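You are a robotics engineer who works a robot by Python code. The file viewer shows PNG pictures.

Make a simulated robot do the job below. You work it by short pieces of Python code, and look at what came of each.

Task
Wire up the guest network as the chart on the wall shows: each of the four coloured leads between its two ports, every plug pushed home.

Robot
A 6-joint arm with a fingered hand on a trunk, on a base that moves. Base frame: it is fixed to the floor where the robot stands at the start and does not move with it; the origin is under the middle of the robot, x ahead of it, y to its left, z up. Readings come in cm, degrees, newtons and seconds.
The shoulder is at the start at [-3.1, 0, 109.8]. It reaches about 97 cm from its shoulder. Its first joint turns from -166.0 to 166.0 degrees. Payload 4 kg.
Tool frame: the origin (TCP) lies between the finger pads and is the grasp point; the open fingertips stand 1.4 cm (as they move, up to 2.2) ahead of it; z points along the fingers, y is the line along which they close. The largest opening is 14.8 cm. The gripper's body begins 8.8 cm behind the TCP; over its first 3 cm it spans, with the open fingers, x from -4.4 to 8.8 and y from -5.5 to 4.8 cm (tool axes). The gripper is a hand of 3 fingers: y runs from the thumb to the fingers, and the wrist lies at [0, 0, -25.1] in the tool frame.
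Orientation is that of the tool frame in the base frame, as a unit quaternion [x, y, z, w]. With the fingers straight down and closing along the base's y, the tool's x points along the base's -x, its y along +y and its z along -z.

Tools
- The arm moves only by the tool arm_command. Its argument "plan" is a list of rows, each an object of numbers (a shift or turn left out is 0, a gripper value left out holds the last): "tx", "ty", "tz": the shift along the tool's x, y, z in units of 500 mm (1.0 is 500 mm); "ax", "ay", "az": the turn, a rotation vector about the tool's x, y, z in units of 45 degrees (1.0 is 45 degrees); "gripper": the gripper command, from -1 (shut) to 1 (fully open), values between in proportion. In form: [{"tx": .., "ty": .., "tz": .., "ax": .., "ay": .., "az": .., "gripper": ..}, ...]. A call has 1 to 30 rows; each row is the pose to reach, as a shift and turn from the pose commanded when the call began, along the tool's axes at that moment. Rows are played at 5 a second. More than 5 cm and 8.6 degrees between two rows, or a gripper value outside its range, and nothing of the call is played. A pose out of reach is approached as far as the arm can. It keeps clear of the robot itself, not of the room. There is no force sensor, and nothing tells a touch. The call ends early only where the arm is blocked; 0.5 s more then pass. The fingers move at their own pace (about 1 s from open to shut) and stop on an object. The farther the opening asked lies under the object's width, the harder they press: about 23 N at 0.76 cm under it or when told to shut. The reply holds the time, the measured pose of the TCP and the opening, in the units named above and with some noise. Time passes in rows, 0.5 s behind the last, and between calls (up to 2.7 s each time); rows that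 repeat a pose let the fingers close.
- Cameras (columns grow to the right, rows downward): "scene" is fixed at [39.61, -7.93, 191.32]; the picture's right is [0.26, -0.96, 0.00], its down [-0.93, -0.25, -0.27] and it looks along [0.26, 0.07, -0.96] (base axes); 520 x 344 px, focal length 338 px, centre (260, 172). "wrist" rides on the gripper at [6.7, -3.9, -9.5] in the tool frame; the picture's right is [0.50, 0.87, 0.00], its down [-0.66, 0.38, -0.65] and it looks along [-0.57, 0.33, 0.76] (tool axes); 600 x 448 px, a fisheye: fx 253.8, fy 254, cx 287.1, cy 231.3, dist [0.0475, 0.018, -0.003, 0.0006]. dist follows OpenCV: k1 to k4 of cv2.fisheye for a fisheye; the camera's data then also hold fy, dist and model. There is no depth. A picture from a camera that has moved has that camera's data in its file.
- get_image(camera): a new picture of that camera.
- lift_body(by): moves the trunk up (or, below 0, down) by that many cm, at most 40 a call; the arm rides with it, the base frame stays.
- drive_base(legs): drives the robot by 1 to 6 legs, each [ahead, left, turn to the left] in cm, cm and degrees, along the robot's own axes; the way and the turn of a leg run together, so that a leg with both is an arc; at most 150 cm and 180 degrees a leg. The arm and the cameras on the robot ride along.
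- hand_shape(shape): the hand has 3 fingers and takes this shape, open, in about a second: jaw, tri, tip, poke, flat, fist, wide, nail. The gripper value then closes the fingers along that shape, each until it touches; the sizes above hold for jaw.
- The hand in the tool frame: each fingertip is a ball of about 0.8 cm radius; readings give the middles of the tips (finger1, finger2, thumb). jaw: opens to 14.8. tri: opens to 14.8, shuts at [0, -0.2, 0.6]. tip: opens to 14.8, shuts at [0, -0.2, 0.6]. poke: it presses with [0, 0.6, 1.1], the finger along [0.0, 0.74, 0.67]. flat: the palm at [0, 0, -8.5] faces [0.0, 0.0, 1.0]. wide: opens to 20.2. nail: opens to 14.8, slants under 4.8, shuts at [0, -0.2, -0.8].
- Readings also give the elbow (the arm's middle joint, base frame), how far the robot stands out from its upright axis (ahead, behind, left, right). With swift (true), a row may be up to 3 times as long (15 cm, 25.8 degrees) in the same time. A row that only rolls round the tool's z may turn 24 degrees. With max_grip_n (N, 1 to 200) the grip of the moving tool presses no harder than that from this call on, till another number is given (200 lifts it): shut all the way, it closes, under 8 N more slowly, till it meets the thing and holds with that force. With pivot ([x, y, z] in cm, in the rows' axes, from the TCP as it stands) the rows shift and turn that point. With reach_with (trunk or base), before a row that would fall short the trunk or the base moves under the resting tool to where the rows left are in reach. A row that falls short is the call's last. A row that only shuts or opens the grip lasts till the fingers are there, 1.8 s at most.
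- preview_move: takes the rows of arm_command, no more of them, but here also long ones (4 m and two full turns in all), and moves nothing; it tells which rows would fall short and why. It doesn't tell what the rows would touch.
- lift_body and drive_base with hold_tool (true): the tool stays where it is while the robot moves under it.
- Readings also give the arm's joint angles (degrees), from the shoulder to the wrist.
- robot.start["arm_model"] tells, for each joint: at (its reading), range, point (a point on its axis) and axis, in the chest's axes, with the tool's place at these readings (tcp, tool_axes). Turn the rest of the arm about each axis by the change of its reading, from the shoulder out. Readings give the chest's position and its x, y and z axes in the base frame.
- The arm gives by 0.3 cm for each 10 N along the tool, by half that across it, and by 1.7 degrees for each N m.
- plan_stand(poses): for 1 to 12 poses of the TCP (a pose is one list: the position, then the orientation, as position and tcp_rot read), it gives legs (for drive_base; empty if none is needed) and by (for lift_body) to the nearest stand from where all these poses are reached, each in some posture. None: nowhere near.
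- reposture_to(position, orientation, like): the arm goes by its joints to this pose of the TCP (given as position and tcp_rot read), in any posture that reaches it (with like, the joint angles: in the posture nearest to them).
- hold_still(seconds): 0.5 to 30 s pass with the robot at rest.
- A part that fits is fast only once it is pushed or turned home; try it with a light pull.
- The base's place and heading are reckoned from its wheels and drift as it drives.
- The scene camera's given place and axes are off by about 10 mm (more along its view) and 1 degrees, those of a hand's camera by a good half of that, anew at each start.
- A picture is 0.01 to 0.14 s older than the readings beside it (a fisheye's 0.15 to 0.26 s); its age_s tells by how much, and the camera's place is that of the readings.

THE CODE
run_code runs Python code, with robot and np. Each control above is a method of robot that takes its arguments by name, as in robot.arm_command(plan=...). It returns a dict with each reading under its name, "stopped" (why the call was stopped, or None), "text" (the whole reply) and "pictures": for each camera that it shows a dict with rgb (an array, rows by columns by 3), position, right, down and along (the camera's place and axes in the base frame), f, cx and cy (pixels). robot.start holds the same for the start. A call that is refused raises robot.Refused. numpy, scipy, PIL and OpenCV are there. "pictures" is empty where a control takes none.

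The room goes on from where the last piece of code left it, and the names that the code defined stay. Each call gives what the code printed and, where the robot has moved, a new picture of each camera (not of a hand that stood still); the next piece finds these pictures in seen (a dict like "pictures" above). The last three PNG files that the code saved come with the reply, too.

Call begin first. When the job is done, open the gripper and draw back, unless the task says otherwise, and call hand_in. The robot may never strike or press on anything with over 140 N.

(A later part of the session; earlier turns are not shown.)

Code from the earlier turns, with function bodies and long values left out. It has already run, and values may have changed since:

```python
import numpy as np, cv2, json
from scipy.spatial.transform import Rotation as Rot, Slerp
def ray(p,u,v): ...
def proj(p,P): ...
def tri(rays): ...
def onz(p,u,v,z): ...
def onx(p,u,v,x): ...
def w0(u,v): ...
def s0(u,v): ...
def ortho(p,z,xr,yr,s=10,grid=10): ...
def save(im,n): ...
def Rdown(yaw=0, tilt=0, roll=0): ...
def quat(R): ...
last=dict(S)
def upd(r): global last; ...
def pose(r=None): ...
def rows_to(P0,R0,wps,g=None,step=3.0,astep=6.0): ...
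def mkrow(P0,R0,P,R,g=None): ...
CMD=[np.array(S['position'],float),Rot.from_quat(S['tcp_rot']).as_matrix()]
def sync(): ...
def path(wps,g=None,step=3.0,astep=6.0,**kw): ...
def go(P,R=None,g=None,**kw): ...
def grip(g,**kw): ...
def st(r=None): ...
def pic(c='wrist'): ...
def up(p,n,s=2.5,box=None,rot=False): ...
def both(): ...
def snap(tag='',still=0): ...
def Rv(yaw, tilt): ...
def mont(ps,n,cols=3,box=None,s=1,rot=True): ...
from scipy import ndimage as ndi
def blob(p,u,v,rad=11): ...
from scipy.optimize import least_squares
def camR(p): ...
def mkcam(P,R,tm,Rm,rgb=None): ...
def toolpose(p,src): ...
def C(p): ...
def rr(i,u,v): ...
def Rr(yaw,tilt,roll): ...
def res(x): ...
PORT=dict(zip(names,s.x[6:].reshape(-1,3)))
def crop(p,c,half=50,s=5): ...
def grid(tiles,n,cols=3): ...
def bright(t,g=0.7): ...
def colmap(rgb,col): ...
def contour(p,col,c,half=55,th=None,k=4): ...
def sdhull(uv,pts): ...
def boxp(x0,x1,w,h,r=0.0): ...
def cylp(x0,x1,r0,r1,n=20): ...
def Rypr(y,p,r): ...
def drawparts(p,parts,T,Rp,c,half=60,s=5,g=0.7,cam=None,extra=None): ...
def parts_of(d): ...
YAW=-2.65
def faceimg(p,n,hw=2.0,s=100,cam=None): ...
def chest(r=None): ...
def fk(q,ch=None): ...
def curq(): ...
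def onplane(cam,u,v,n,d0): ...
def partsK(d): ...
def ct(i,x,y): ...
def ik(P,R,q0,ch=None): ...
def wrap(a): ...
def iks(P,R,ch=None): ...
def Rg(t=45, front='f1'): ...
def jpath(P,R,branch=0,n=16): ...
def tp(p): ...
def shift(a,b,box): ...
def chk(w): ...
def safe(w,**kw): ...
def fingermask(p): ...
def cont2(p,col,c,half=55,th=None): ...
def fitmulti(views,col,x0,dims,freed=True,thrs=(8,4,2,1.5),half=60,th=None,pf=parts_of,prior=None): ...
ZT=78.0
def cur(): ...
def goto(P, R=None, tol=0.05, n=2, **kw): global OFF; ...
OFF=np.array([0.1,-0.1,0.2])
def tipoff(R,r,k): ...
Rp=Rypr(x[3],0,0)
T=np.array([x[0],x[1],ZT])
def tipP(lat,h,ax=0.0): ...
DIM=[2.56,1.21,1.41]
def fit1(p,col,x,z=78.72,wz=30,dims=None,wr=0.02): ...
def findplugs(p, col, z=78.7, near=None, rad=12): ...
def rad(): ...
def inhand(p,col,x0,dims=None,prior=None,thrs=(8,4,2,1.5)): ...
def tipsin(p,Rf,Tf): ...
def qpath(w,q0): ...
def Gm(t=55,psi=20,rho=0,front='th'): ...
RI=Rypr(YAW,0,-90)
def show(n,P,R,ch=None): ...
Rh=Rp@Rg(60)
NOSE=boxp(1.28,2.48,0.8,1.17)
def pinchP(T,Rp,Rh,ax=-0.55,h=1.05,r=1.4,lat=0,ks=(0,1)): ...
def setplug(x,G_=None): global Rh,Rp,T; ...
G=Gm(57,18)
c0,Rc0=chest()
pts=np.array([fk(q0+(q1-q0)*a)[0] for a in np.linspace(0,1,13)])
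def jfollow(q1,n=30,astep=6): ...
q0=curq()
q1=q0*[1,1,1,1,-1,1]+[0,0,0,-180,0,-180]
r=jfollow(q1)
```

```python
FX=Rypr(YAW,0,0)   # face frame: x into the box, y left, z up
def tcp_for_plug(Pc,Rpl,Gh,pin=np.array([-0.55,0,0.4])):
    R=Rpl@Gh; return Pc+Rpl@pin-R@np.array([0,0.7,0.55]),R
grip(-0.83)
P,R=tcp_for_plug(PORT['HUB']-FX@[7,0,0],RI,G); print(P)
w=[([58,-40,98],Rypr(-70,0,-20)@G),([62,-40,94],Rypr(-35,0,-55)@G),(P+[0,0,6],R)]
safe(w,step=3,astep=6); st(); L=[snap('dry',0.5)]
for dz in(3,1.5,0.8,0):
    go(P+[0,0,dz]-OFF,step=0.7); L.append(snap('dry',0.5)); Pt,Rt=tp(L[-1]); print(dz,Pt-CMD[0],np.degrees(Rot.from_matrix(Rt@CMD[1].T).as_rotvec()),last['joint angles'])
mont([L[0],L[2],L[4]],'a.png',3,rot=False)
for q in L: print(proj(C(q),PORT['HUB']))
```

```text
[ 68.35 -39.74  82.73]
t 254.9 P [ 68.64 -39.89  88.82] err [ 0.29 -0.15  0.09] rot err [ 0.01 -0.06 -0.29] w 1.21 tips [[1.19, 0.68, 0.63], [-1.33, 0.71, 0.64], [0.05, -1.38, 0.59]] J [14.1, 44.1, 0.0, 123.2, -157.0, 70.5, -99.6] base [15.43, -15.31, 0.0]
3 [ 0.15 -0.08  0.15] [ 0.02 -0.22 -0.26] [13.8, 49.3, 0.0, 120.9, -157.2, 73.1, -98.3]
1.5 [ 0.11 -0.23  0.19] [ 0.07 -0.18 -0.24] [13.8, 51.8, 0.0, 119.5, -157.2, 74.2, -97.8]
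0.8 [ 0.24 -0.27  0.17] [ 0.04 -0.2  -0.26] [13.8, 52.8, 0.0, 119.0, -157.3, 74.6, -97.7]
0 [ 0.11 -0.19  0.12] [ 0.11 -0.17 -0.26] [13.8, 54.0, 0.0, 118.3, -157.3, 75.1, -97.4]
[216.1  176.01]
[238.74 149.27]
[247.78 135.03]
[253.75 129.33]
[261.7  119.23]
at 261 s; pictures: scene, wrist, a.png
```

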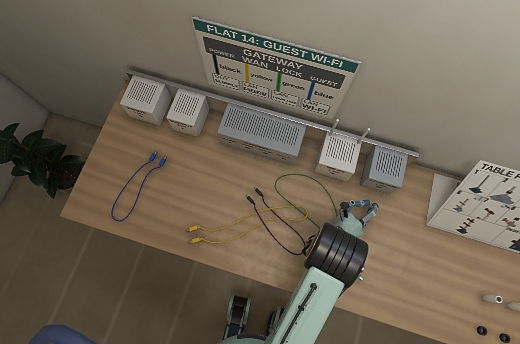

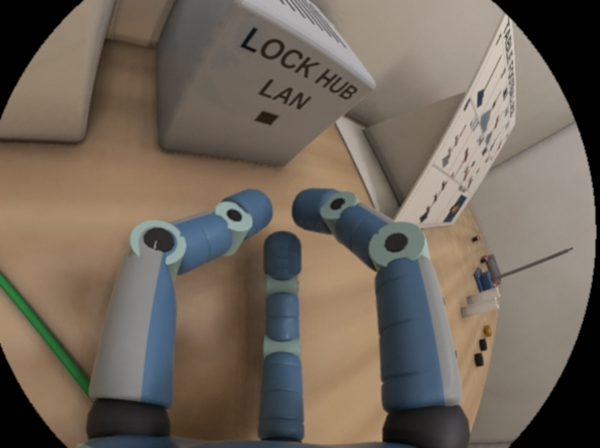

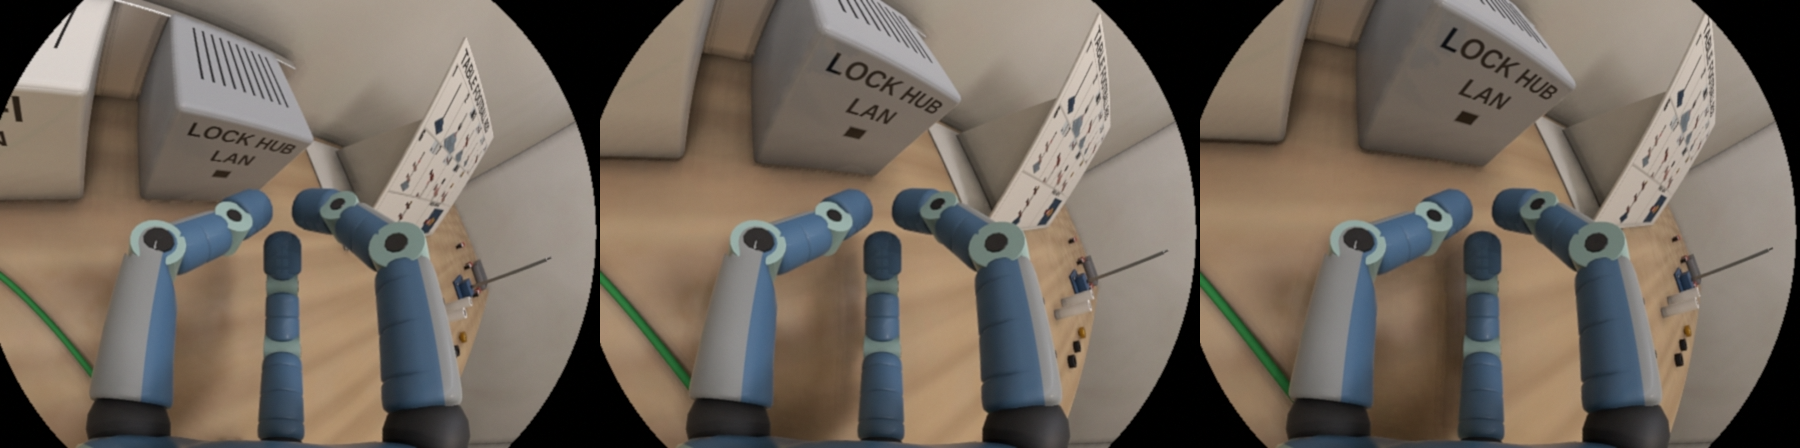

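```python
for dz in(-0.4,-0.8):
    go(P+[0,0,dz]-OFF,step=0.4); L.append(snap('dry',0.5)); Pt,Rt=tp(L[-1]); print(dz,Pt-CMD[0],np.degrees(Rot.from_matrix(Rt@CMD[1].T).as_rotvec()),last['fingertips'])
for d in([0,0,2],[2,-4,2],[-4,-5,1],[-5,3,1],[1,3,4],[3,0,1.5]):
    go(P+d-OFF,step=2); L.append(snap('dry',0.5))
def darkest(p,uv,rad=9):
    g=ndi.gaussian_filter(p['rgb'].astype(float).mean(2),2.0); u,v=np.round(uv).astype(int)
    w=g[max(v-rad,0):v+rad+1,max(u-rad,0):u+rad+1]; iy,ix=np.unravel_index(w.argmin(),w.shape); return np.array([max(u-rad,0)+ix,max(v-rad,0)+iy])
def locport(n,views,draw='a.png',rad=9):
    rs=[];tl=[]
    for q in views:
        uv=proj(C(q),PORT[n]); c,a=blob(q,*darkest(q,uv,rad),rad=18); rs.append(ray(C(q),*c))
        t=bright(crop(q,c,20,5)); cv2.circle(t,(100,100),2,(255,0,0),-1); tl.append(t)
    Pn,e=tri(rs); print(n,Pn,'shift',Pn-PORT[n],np.array(e))
    if draw: grid(tl,draw,7)
    return Pn
Pn=locport('HUB',L)
```

```text
-0.4 [ 0.09 -0.19  0.2 ] [ 0.08 -0.21 -0.24] [[1.19, 0.68, 0.63], [-1.33, 0.71, 0.64], [0.05, -1.38, 0.59]]
-0.8 [ 0.17 -0.28  0.09] [ 0.08 -0.14 -0.37] [[1.19, 0.68, 0.63], [-1.33, 0.71, 0.64], [0.05, -1.38, 0.59]]
HUB [ 75.91 -41.6   82.94] shift [-0.   -0.22  0.24] [0.11 0.05 0.14 0.07 0.04 0.01 0.02 0.06 0.04 0.02 0.04 0.02 0.1 ]
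at 273 s; pictures: scene, wrist, a.png
```

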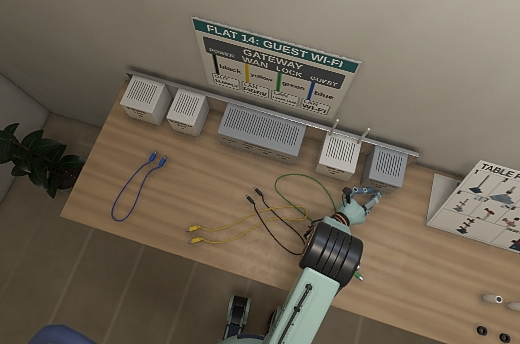

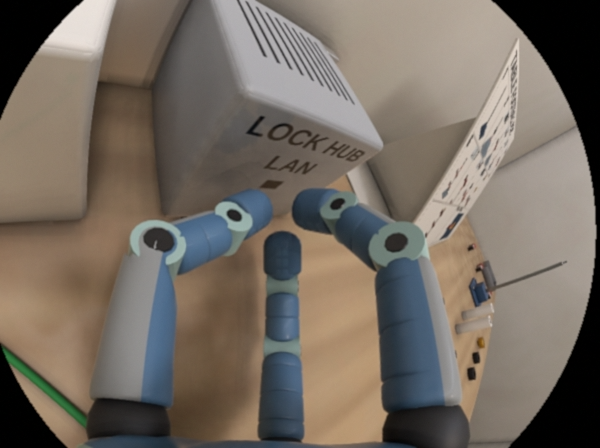

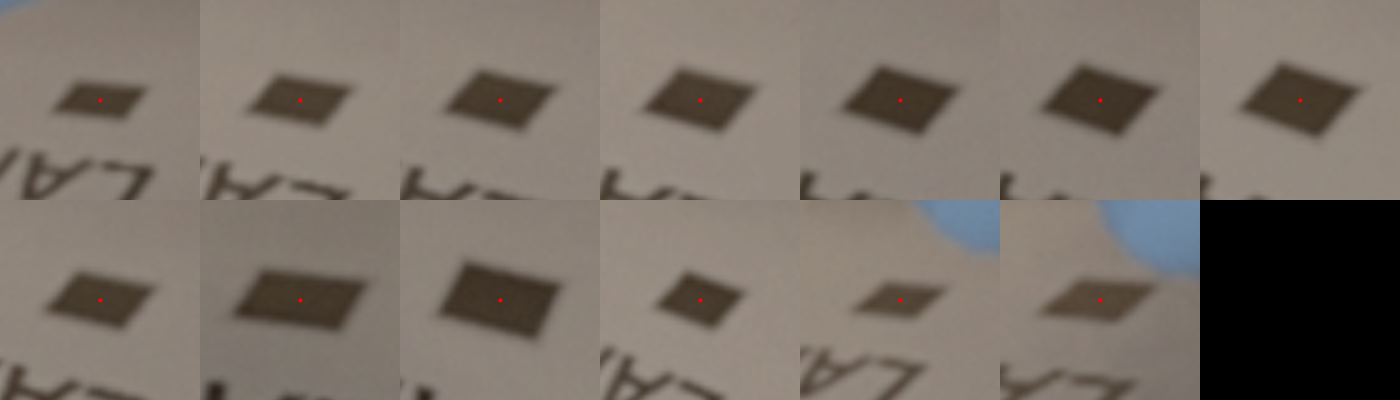

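```python
PORT0={k:v.copy() for k,v in PORT.items()}; PORT['HUB']=Pn
G=Gm(57,16); setplug([55.9,-35.6,0,-101])
safe([(P+[-3,0,7],R),([62,-40,92],Rypr(-35,0,-55)@G),([58,-38,90],Rypr(-70,0,-20)@G),(T+[0,0,8],Rh)],step=3,astep=6,g=-0.5); st(); o=snap('',0.5)
p=goto(pinchP(T,Rp,Rh,h=3.0,lat=-0.8),Rh,n=0,step=1); p=snap('',0.5)
p2=goto(pinchP(T,Rp,Rh,h=4.0,lat=-3,ax=-2),Rh,n=0,step=1); p2=snap('',0.5)
x2,e,_=fitmulti([p,p2],'green',[55.9,-35.6,78.9,-103,0,20],DIM,freed=False,prior=[0,0,0,0,0.1,0.05,1000,1000,1000]); print(x2,e)
grid([drawparts(q,parts_of(DIM)+[NOSE],x2[:3],Rypr(*x2[3:6]),proj(C(q),x2[:3]),70,5) for q in(p,p2)],'a.png',2)
```

```text
t 278.6 P [ 56.97 -35.17  86.17] err [1.07 0.43 0.17] rot err [-0.03 -0.03 -1.2 ] w 3.63 tips [[2.24, 1.29, 0.65], [-2.3, 1.26, 0.56], [0.01, -2.59, 0.63]] J [-1.6, 39.1, 0.0, 116.3, -82.5, 58.1, -18.5] base [15.43, -15.31, 0.0]
[  56.28  -36.52   78.34 -110.23   -5.67  -11.62    2.56    1.21    1.41] 0.8975620278153511
at 283 s; pictures: scene, wrist, a.png
```

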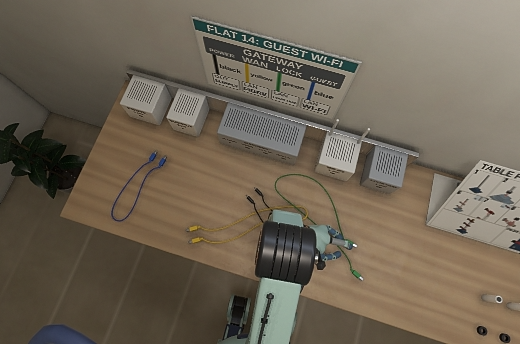

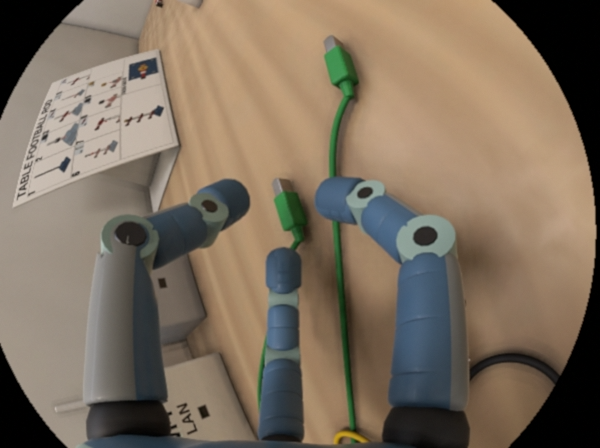

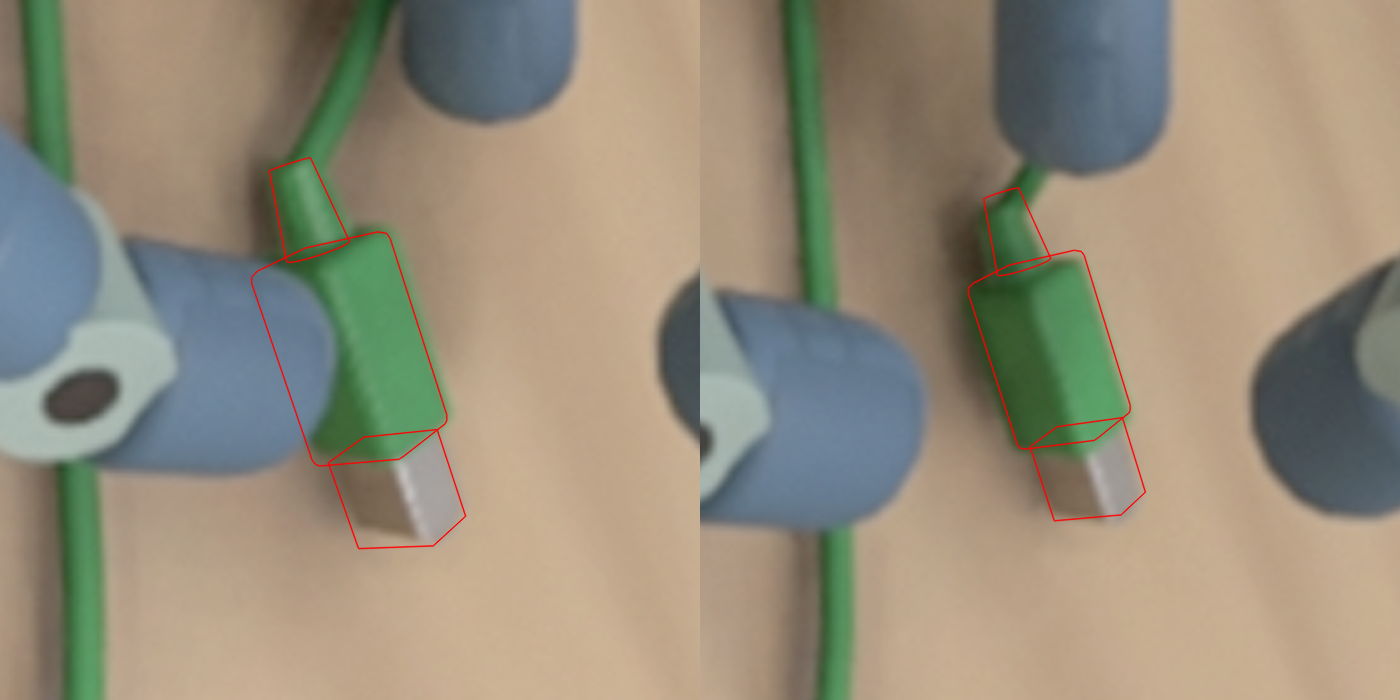

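```python
def model_edges(kind,camP):
    # camP: camera position in plug frame. returns list of (A,B,weight) visible edge segments in plug frame (lying: y 1.21, z 1.41)
    E=[]
    def box(x0,x1,w,h,r,skip_x0=False,skip_x1=False,wt=1.0,cham=0):
        hw=np.array([(x1-x0)/2,w/2,h/2]); c=np.array([(x0+x1)/2,0,0]); d=camP-c
        vis={(a,s):(s*d[a]>hw[a]) for a in range(3) for s in(-1,1)}
        for a in range(3):
            b,cc=[k for k in range(3) if k!=a]
            for sb in(-1,1):
                for s2 in(-1,1):
                    v1,v2=vis[(b,sb)],vis[(cc,s2)]
                    if not(v1 or v2): continue
                    if b==0 and((sb<0 and skip_x0)or(sb>0 and skip_x1)): continue
                    m=np.zeros(3); m[b]=sb*(hw[b]-r); m[cc]=s2*(hw[cc]-r)
                    n=np.zeros(3)
                    if v1 and v2: n[b]=sb*.707; n[cc]=s2*.707; w_=0.4
                    else:
                        v=d-m; n[b],n[cc]=v[cc],-v[b]; n/=np.linalg.norm(n); n*=np.sign(n[b]*sb+n[cc]*s2); w_=1.0
                    m=m+r*n+c; A=m.copy();B=m.copy(); A[a]-=hw[a]-r-0.05; B[a]+=hw[a]-r-0.05
                    E.append((A,B,w_*wt))
    def cone(x0,x1,r0,r1,wt=1.0,ends=()):
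        v=camP[1:]/np.linalg.norm(camP[1:]); n=np.array([v[1],-v[0]])
        for s in(-1,1): E.append((np.r_[x0,s*n*r0],np.r_[x1,s*n*r1],wt))
        for x,r,sg in ends:
            far=(camP[0]-x)*sg>0
            for half in([1,-1] if far else [1]):
                an=np.linspace(-1.2,1.2,5); P_=[np.r_[x,r*(half*np.cos(t)*v+np.sin(t)*n)] for t in an]
                for i in range(4): E.append((P_[i],P_[i+1],wt*(0.4 if(far and half==1) else 1)))
    if kind=='rj':
        L=DIM[0]/2
        box(-L,L,DIM[1],DIM[2],0.12); box(L,L+NL,0.8,1.17,0.06,skip_x0=True); cone(-L-0.95,-L-0.25,0.28,0.375,0.6)
    else:
        L=KD[0]/2
        cone(-L+0.05,L-0.05,KD[1]/2,KD[1]/2,ends=[(-L,KD[1]/2,-1),(L,KD[1]/2,1)]); cone(L+0.15,L+KN-0.25,0.275,0.275,0.8); cone(-L-0.9,-L-0.2,0.25,0.33,0.6)
    return E
NL=1.17; KD=[2.6,1.05]; KN=0.95
def hidden(Pm,camP,kind):
    # is a plug-frame point hidden by the body?
    hw=np.array([DIM[0]/2,DIM[1]/2,DIM[2]/2])-0.07 if kind=='rj' else np.array([KD[0]/2-0.03,KD[1]*0.4,KD[1]*0.4])
    t=np.linspace(0.02,0.3,30)[:,None]; Q=Pm+(camP-Pm)*t
    return (np.abs(Q)<hw).all(1).any()
def efit(views,kind,x0,prior=None,rng=(6,4,3,2,2),masks=None,cams=None):
    x=np.array(x0[:6],float); x00=x.copy(); w=np.array(prior if prior is not None else [0,0,0,0.01,0.01,0.01])
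    cams=cams or [C(p) for p in views]
    IM=[cv2.GaussianBlur(p['rgb'].astype(np.float32)**0.7,(0,0),0.8) for p in views]
    MK=masks or [fingermask(p) for p in views]
    for R_ in rng:
        D=[]
        for k,cam in enumerate(cams):
            Rq=Rypr(*x[3:]); camP=Rq.T@(cam['position']-x[:3]); pts=[];tg=[];wt=[]
            for A,B,w_ in model_edges(kind,camP):
                n=max(1,int(np.linalg.norm(B-A)/0.13))
                for s in(np.arange(n)+.5)/n:
                    Pm=A+(B-A)*s
                    if abs(Pm[0])>(DIM[0]/2 if kind=='rj' else KD[0]/2)+0.01 and hidden(Pm,camP,kind): continue
                    pts.append(Pm);tg.append((B-A)/np.linalg.norm(B-A));wt.append(w_)
            pts=np.array(pts);tg=np.array(tg);wt=np.array(wt)
            uv=proj(cam,x[:3]+pts@Rq.T); t2=proj(cam,x[:3]+(pts+0.05*tg)@Rq.T)-uv; t2/=np.linalg.norm(t2,axis=1)[:,None]; nn=np.stack([t2[:,1],-t2[:,0]],1)
            ss=np.arange(-R_-1,R_+1.01,0.25); Q=uv[:,None]+nn[:,None]*ss[None,:,None]
            prof=sum(np.stack([ndi.map_coordinates(IM[k][...,c],[(Q+o*t2[:,None])[...,1],(Q+o*t2[:,None])[...,0]],order=1) for c in range(3)],-1) for o in(-1,0,1))/3
            g=np.linalg.norm(prof[:,8:]-prof[:,:-8],axis=2); s2=ss[4:-4]
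            gw=g*np.exp(-0.5*(s2/(R_*1.0))**2); j=gw.argmax(1)
            off=np.zeros(len(j));ok=np.zeros(len(j),bool)
            for i in range(len(j)):
                a=j[i]
                while 0<a<len(s2)-1 and max(g[i,a-1],g[i,a+1])>g[i,a]: a+=1 if g[i,a+1]>g[i,a-1] else -1
                off[i]=s2[a]; ok[i]=0<a<len(s2)-1 and g[i,a]>1.3
            tgt=uv+nn*off[:,None]; ij=np.round(uv).astype(int); ok&=~MK[k][ij[:,1].clip(0,447),ij[:,0].clip(0,599)]
            ij=np.round(tgt).astype(int); ok&=~MK[k][ij[:,1].clip(0,447),ij[:,0].clip(0,599)]
            D.append((pts[ok],tgt[ok],nn[ok],wt[ok]))
        def res(x):
            Rq=Rypr(*x[3:]); return np.concatenate([((proj(cam,x[:3]+d[0]@Rq.T)-d[1])*d[2]).sum(1)*d[3] for cam,d in zip(cams,D)]+[w*(x-x00)])
        s=least_squares(res,x,loss='soft_l1',f_scale=0.4,x_scale=[.1,.1,.1,2,2,2],max_nfev=20); x=s.x
    r=s.fun[:-6]; cov=np.linalg.pinv(s.jac.T@s.jac)*0.25
    return x,dict(med=round(float(np.median(np.abs(r))),2),n=int((np.abs(r)<0.7).sum()),N=len(r),sd=np.sqrt(np.diag(cov))),D
def edraw(p,kind,x,c=None,half=60,s=5,D=None,cam=None,flip=True):
    cam=cam or C(p); c=proj(cam,x[:3]) if c is None else np.array(c,float); t=bright(crop(p,c,half,s)); Rq=Rypr(*x[3:6])
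    for A,B,w_ in model_edges(kind,Rq.T@(cam['position']-x[:3])):
        xy=half*s-s*(proj(cam,x[:3]+np.array([A,B])@Rq.T)-c); xy=(xy*16).astype(int)
        cv2.line(t,tuple(xy[0].tolist()),tuple(xy[1].tolist()),(255,0,0),1,cv2.LINE_AA,4)
    if D is not None:
        for e in D[1]: cv2.circle(t,tuple(np.round(half*s-s*(e-c)).astype(int).tolist()),1,(255,255,0),-1)
    return t if flip else np.ascontiguousarray(t[::-1,::-1])
c=findplugs(p2,'green',near=T,rad=4)[0][0]; print(c)
x2,e,_=fitmulti([p,p2],'green',[*c[:2],78.9,-107,0,0],DIM,freed=False,prior=[0,0,30,0,0.5,0.3,1000,1000,1000]); print(x2,e)
x2,e,D=efit([p,p2],'rj',x2); print(x2,e)
x3,e3,D3=efit([p2],'rj',x2); print(x3,e3)
grid([edraw(q,'rj',x2,D=d) for q,d in zip((p,p2),D)],'a.png',2)
```

```text
[ 55.91 -36.28  78.7 ]
[  56.07  -36.28   78.68 -109.51   -2.37  -13.24    2.56    1.21    1.41] 0.9604180799363145
[  56.49  -36.79   78.05 -114.55   -9.78    1.84] {'med': 0.48, 'n': 135, 'N': 202, 'sd': array([0.04, 0.04, 0.05, 0.97, 1.01, 1.18])}
[  55.77  -36.2    78.83 -102.98    0.82   -0.39] {'med': 0.17, 'n': 109, 'N': 122, 'sd': array([0.06, 0.06, 0.07, 0.9 , 0.97, 1.18])}
at 283 s; pictures: a.png
```

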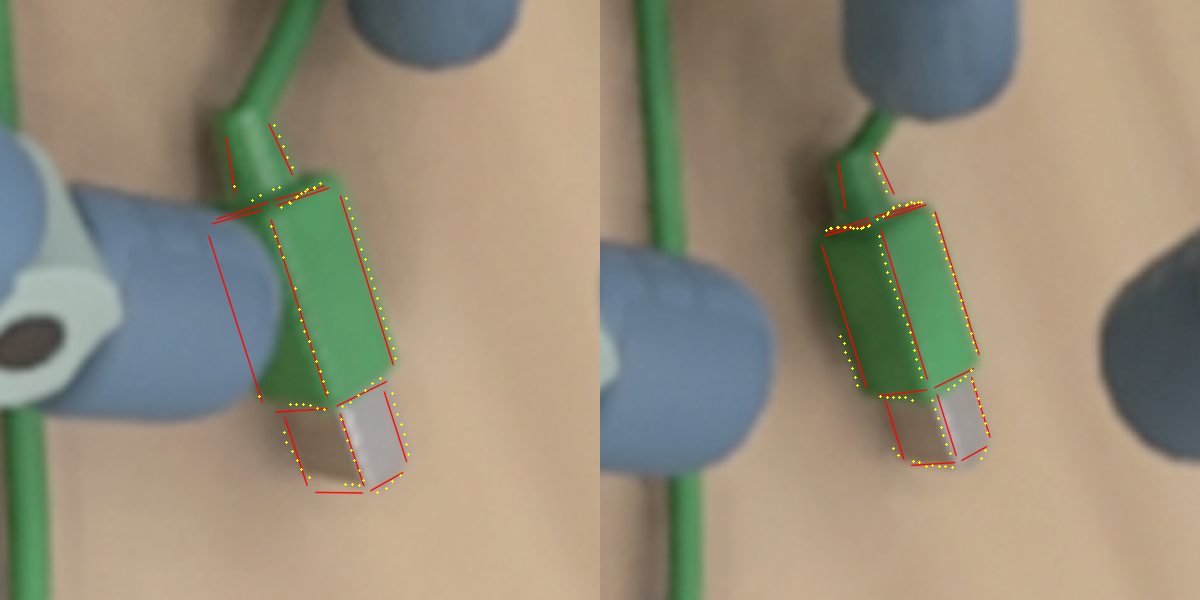

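```python
print(efit([p],'rj',x3)[:2])
setplug(x3); T[2]=78.12
p=goto(pinchP(T,Rp,Rh,h=3.0),Rh,n=0,step=1)
a=goto(pinchP(T,Rp,Rh,h=1.7),Rh,n=1,step=0.4)
x4,e,D=efit([a],'rj',x3); print(x4,e, Rp.T@(x4[:3]-T)); print(tipsin(a,Rp,T))
grip(-0.7); b=snap(); x5,e,D2=efit([b],'rj',x4); print(x5,e, Rp.T@(x5[:3]-T)); print(tipsin(b,Rp,T))
grid([edraw(a,'rj',x4,(285,220),70,5,D[0]),edraw(b,'rj',x5,(285,220),70,5,D2[0])],'a.png',2)
```

```text
(array([  56.24,  -36.38,   78.56, -107.75,   -2.64,    3.29]), {'med': 0.23, 'n': 79, 'N': 91, 'sd': array([0.06, 0.07, 0.08, 1.04, 1.24, 1.55])})
[  56.1   -36.44   78.52 -106.61   -4.36    4.43] {'med': 0.26, 'n': 87, 'N': 112, 'sd': array([0.05, 0.04, 0.06, 0.95, 1.07, 1.4 ])} [0.16 0.37 0.4 ]
[[-0.35 -2.3   1.29]
 [-1.58  2.07  1.36]
 [ 1.1   0.41  4.55]]
[ 55.71 -36.15  78.89 -98.51  -0.39   9.62] {'med': 0.33, 'n': 21, 'N': 28, 'sd': array([0.1 , 0.07, 0.11, 1.58, 2.24, 5.17])} [-0.04 -0.07  0.77]
[[-0.34 -1.53  1.76]
 [-1.14  1.44  1.83]
 [ 0.6   0.21  3.89]]
at 287 s; pictures: scene, wrist, a.png
```

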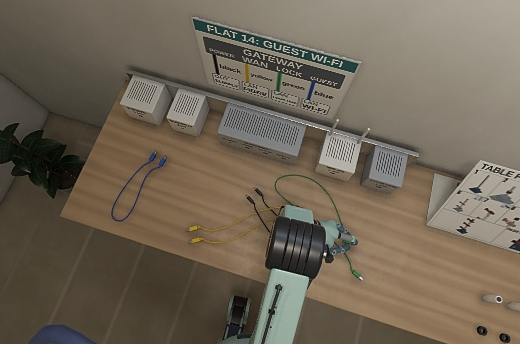

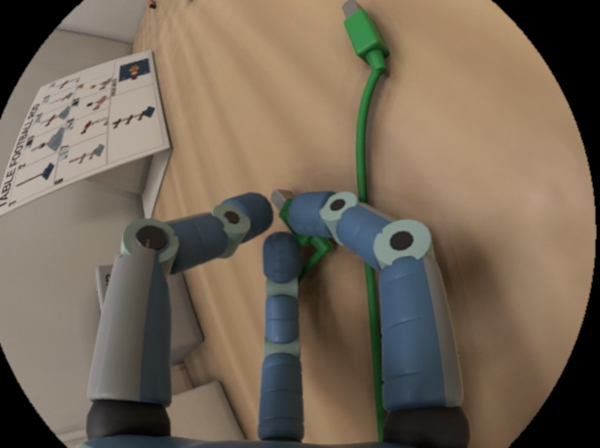

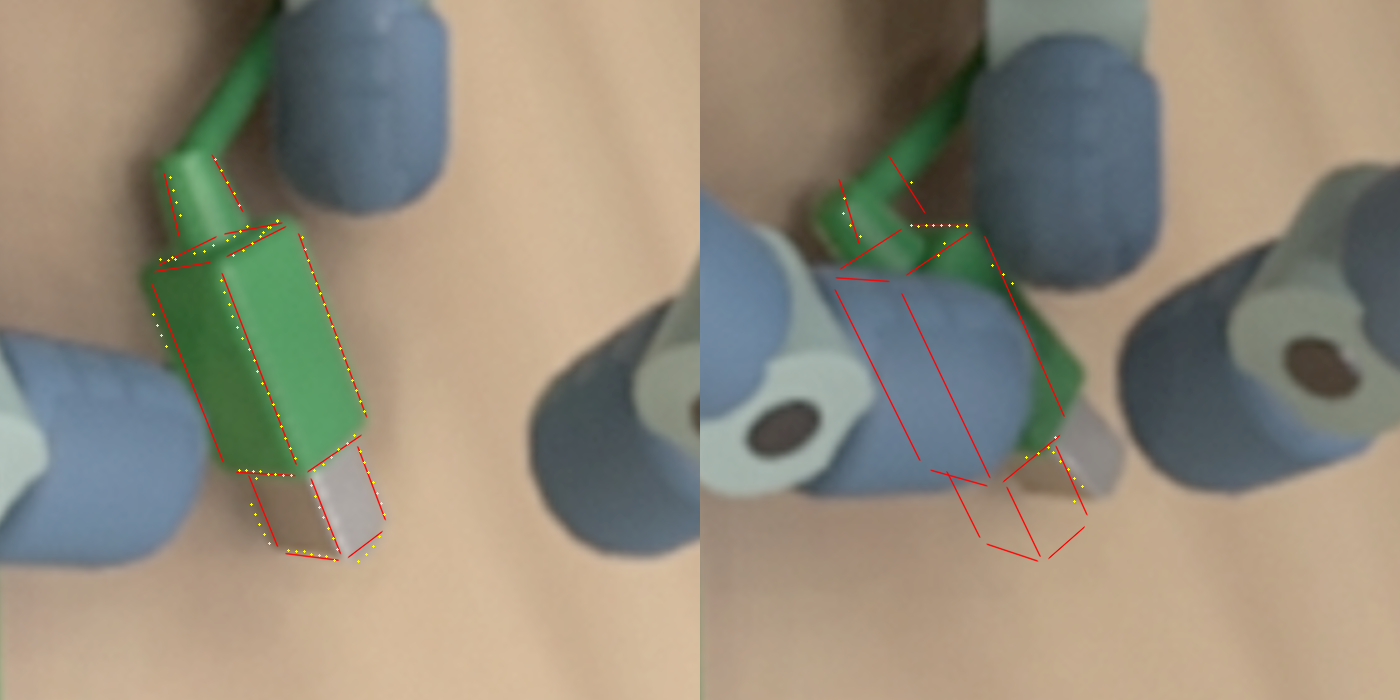

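```python
print(rad(),last['grip_width'])
grip(-0.3); c1=snap('',0.5); print(rad())
def autofit(p,col,near,yaws,kind='rj',z=78.8,wz=0,rad_=5):
    c=min(findplugs(p,col,z,near=near,rad=rad_),key=lambda f:np.linalg.norm((f[0]-near)[:2])); best=None
    ya=c[1]; 
    for y in yaws:
        x,e,_=fitmulti([p],col,[*c[0],y,0,0],DIM,freed=False,prior=[0,0,30,0,0.5,0.2,1000,1000,1000])
        x,e,D=efit([p],kind,x,prior=[0,0,wz,0.01,0.1,0.01])
        if best is None or e['n']>best[1]['n']: best=(x,e,D)
    return best
x5,e,D=autofit(c1,'green',T,[-85,-100]); print(x5,e); print(tipsin(c1,Rp,T))
grid([edraw(c1,'rj',x5,(285,230),100,4,D[0]),bright(crop(b,(285,230),100,4))],'a.png',2)
```

```text
[1.7  1.73 1.74] 2.09
[3.38 3.42 3.44]
[  56.53  -35.72   78.83 -108.17   -1.22    1.67] {'med': 0.28, 'n': 110, 'N': 122, 'sd': array([0.04, 0.03, 0.05, 0.89, 0.97, 1.03])}
[[-0.36 -3.02  1.01]
 [-1.99  2.65  0.98]
 [ 1.47  0.5   5.34]]
at 289 s; pictures: scene, wrist, a.png
```

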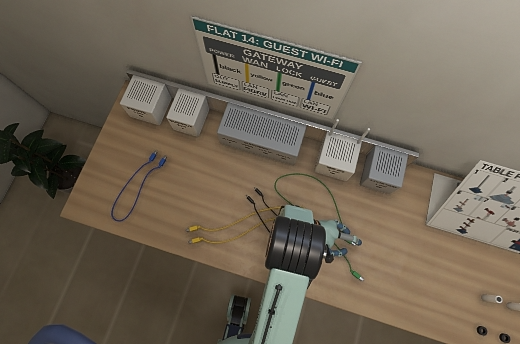

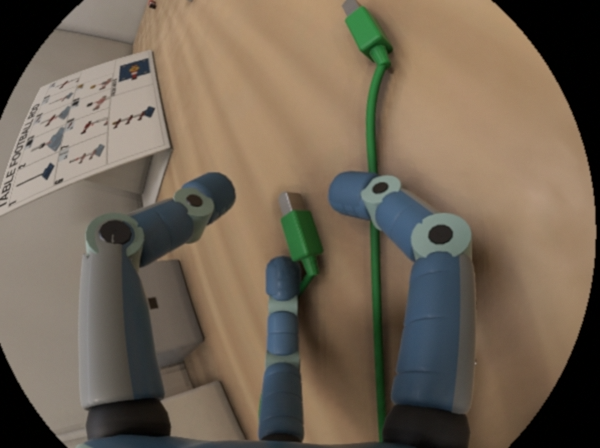

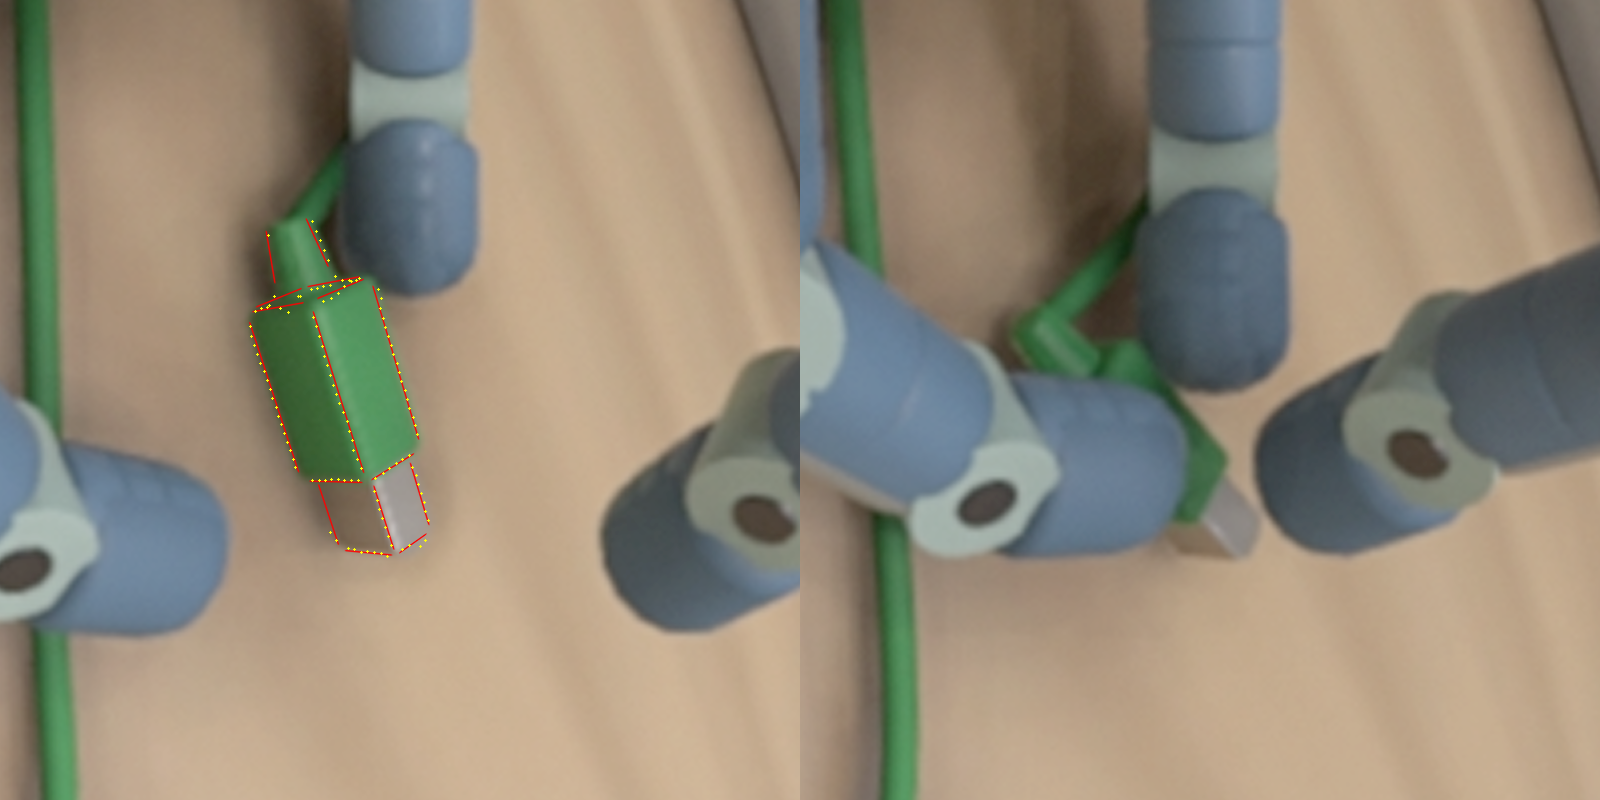

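```python
go(CMD[0]+[0,0,6],step=1); v1=snap('',0.5)
safe([(T+Rp@[-6,-6,8],Rh)],step=2); v2=snap('',0.5)
safe([(T+Rp@[-8,-14,5],Rh)],step=2); v3=snap('',0.5)
mont([v1,v2,v3],'a.png',3,rot=False)
xr=(48,76);yr=(-45,-10)
save(np.hstack([ortho(C(q),78.35,xr,yr,18,5) for q in(v1,v2,v3)]),'b.png')
```

```text
at 294 s; pictures: scene, wrist, a.png, b.png
```

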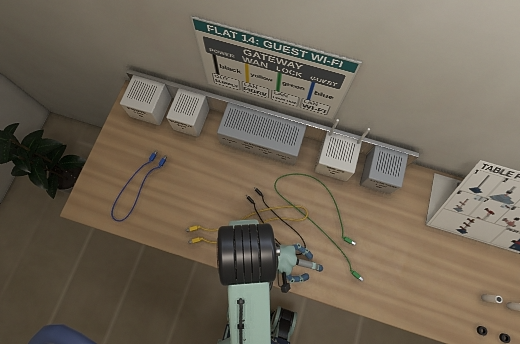

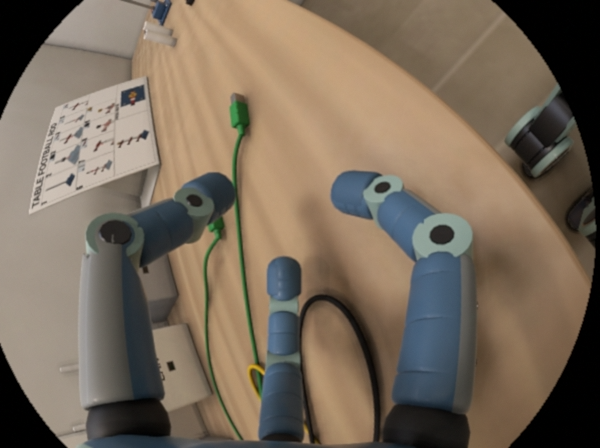

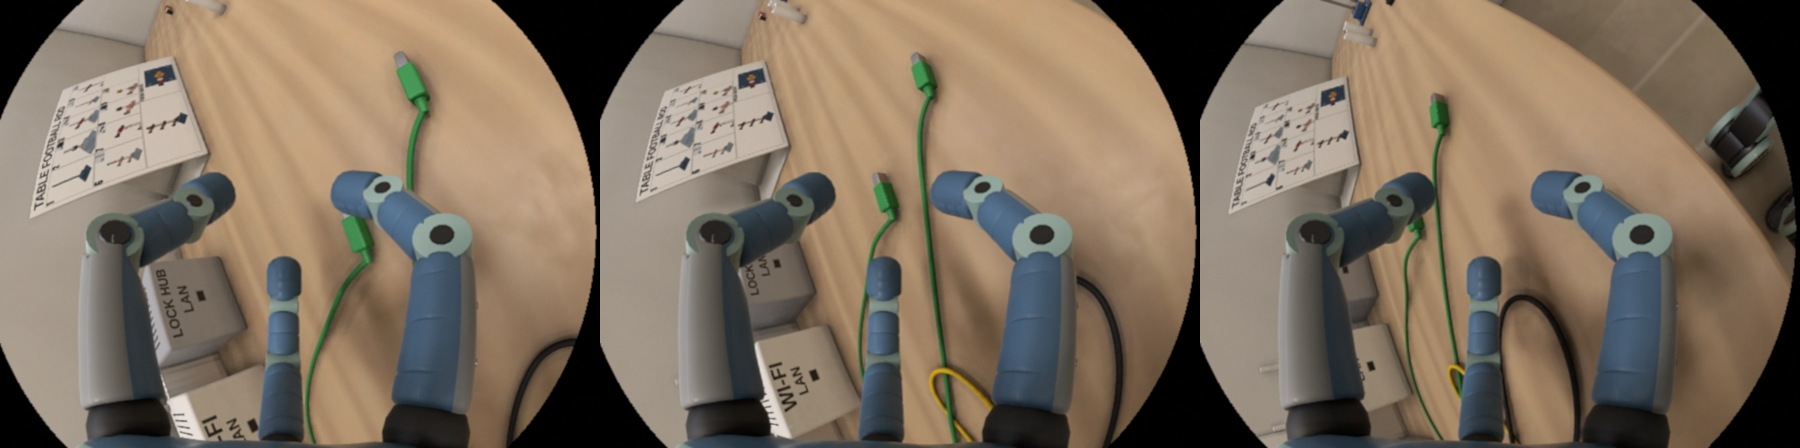

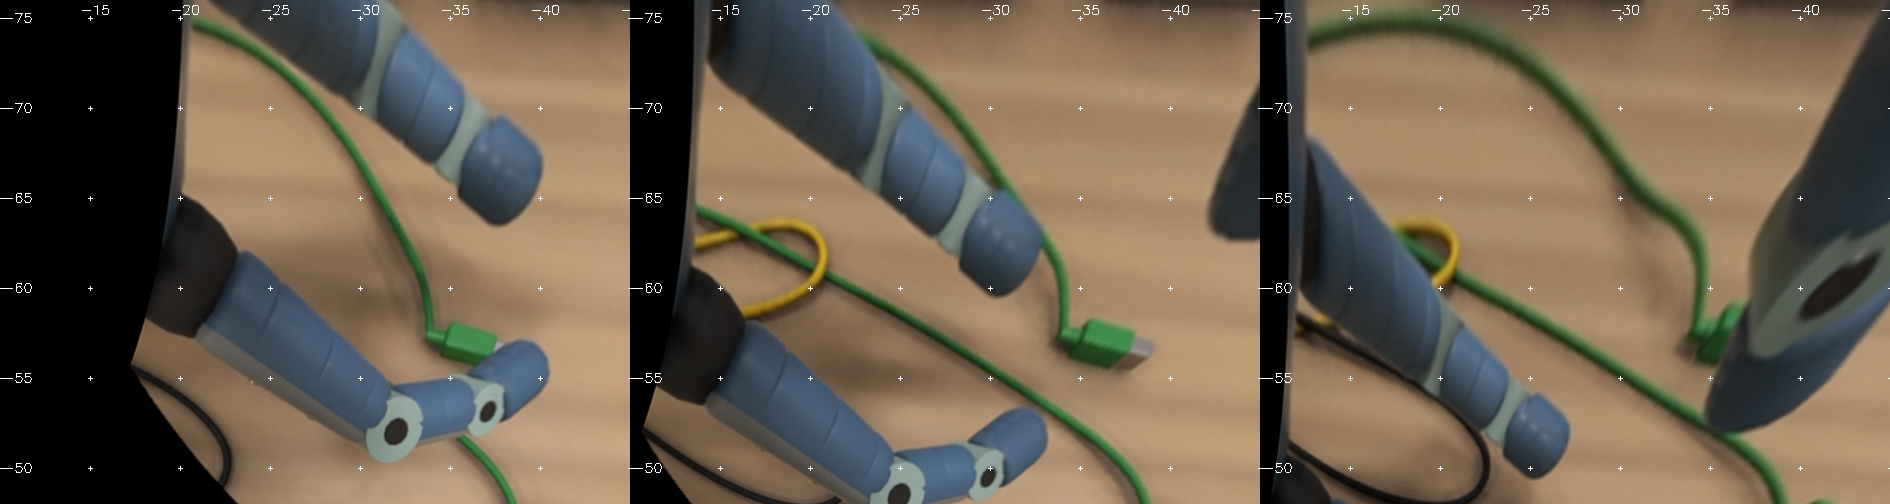

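```python
def hover(col,near,yaw,Gh,kind='rj',g=-0.55):
    setplug([near[0],near[1],0,yaw],Gh)
    safe([(CMD[0]+[0,0,max(0,85-CMD[0][2])],CMD[1]),(pinchP(T,Rp,Rh,h=6,lat=-2.2,ax=-1.5)-OFF,Rh)],step=2.5,astep=6,g=g)
    p=goto(pinchP(T,Rp,Rh,h=3.8,lat=-2.2,ax=-1.5),Rh,n=0,step=1); p=snap('',0.5)
    x,e,D=autofit(p,col,T,[yaw],z=ZT+0.7,wz=5); print('hover',x,e)
    return p,x,D
ZT=78.12; G0=Gm(50,16)
p,x,D=hover('green',[46.8,-40.3],-120,G0); setplug(x,G0)
goto(pinchP(T,Rp,Rh,h=3.2),Rh,n=0,step=1)
a=goto(pinchP(T,Rp,Rh,h=1.6),Rh,n=1,step=0.4)
x4,e,D4=efit([a],'rj',x,prior=[0,0,5,0.01,0.1,0.01]); print(x4,e, Rp.T@(x4[:3]-T)); print(tipsin(a,Rp,T))
grid([edraw(p,'rj',x,(285,220),70,5,D[0]),edraw(a,'rj',x4,(285,220),70,5,D4[0])],'a.png',2)
```

```text
hover [  46.59  -40.41   78.52 -118.07   -1.12    0.23] {'med': 0.23, 'n': 108, 'N': 122, 'sd': array([0.03, 0.05, 0.06, 0.8 , 1.03, 1.14])}
[  46.62  -40.34   78.5  -119.28   -1.33    1.65] {'med': 0.25, 'n': 100, 'N': 110, 'sd': array([0.03, 0.03, 0.05, 0.72, 0.89, 1.12])} [-0.08 -0.01  0.38]
[[-0.4  -2.03  1.13]
 [-1.45  2.01  1.11]
 [ 1.32  0.53  3.86]]
at 301 s; pictures: scene, wrist, a.png
```

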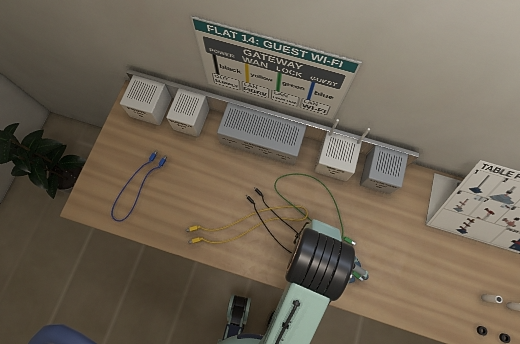

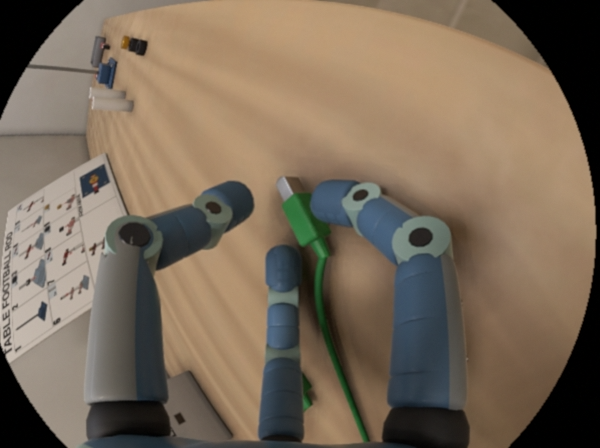

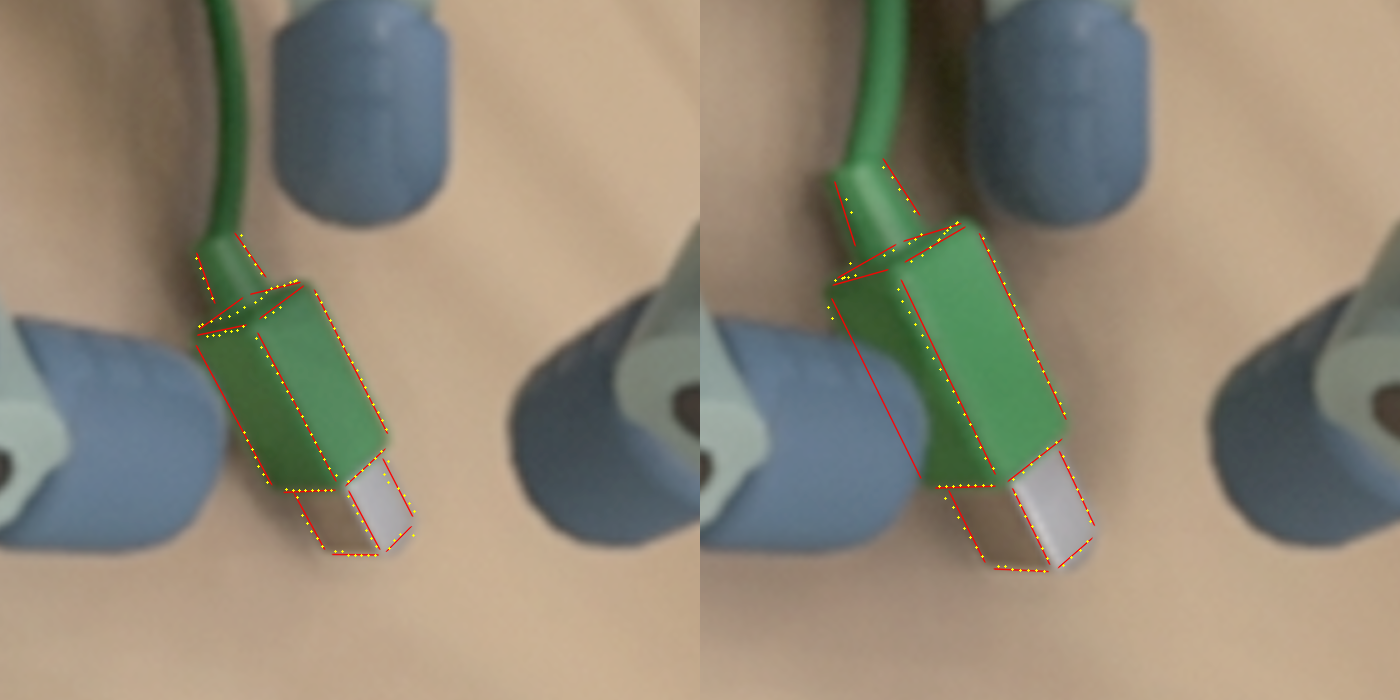

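```python
def track(a,b,box):
    # subpixel shift of image content in box between pictures a and b
    x0,y0,x1,y1=box; A=a['rgb'][y0:y1,x0:x1].astype(np.float32).mean(2); B=b['rgb'][y0-12:y1+12,x0-12:x1+12].astype(np.float32).mean(2)
    M=cv2.matchTemplate(B,A,cv2.TM_CCOEFF_NORMED); iy,ix=np.unravel_index(M.argmax(),M.shape); iy=min(max(iy,1),23);ix=min(max(ix,1),23)
    f=lambda l,c,r:0.5*(l-r)/(l-2*c+r+1e-12)
    return np.array([ix-12+f(*M[iy,ix-1:ix+2]),iy-12+f(*M[iy-1:iy+2,ix])])
grip(-0.65); b=snap(); print(rad()); prev=b
for h in np.arange(1.45,0.7,-0.12):
    go(pinchP(T,Rp,Rh,h=h)-OFF); q=snap()
    xq,e,_=efit([q],'rj',x4,prior=[0,0,0,0.01,0.1,0.01]); Pt,Rt=tp(q)
    print('%.2f'%h,'err',Pt-CMD[0]-OFF,'plug shift',track(prev,q,(278,172,304,200)),'fit',xq,e['n'],'tips z',tipsin(q,Rp,T)[:2,2]); prev=q
    if (Pt-CMD[0]-OFF)[2]>0.2: break
grid([bright(crop(q_,(285,220),70,5)) for q_ in(b,q)],'a.png',2)
```

```text
[2.09 1.95 2.02]
1.45 err [0.02 0.08 0.1 ] plug shift [18.24 -8.37] fit [  46.48  -40.05   78.67 -122.95   -0.1     0.4 ] 86 tips z [1.22 1.26]
1.33 err [ 0.06 -0.06  0.11] plug shift [-0.76  1.78] fit [  46.61  -40.13   78.63 -122.59    0.29    0.5 ] 90 tips z [1.11 1.18]
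1.21 err [-0.11  0.05 -0.11] plug shift [-2.12  0.02] fit [  46.94  -40.76   77.73 -129.71  -15.55   28.75] 43 tips z [0.78 0.84]
1.09 err [0.03 0.13 0.07] plug shift [-2.6  -0.45] fit [  46.58  -39.96   78.71 -122.98    0.13    1.6 ] 93 tips z [0.83 0.9 ]
0.97 err [0.01 0.12 0.04] plug shift [-1.42 -0.8 ] fit [  46.51  -39.99   78.7  -122.43    0.6     1.32] 98 tips z [0.86 0.75]
0.85 err [-0.03  0.09  0.18] plug shift [-1.16  0.01] fit [  46.51  -40.08   78.72 -123.24   -0.57    2.33] 87 tips z [0.8  0.73]
0.73 err [0.02 0.14 0.11] plug shift [-0.23  0.29] fit [  46.53  -39.98   78.62 -122.66   -0.13    2.23] 91 tips z [0.79 0.74]
at 306 s; pictures: scene, wrist, a.png
```

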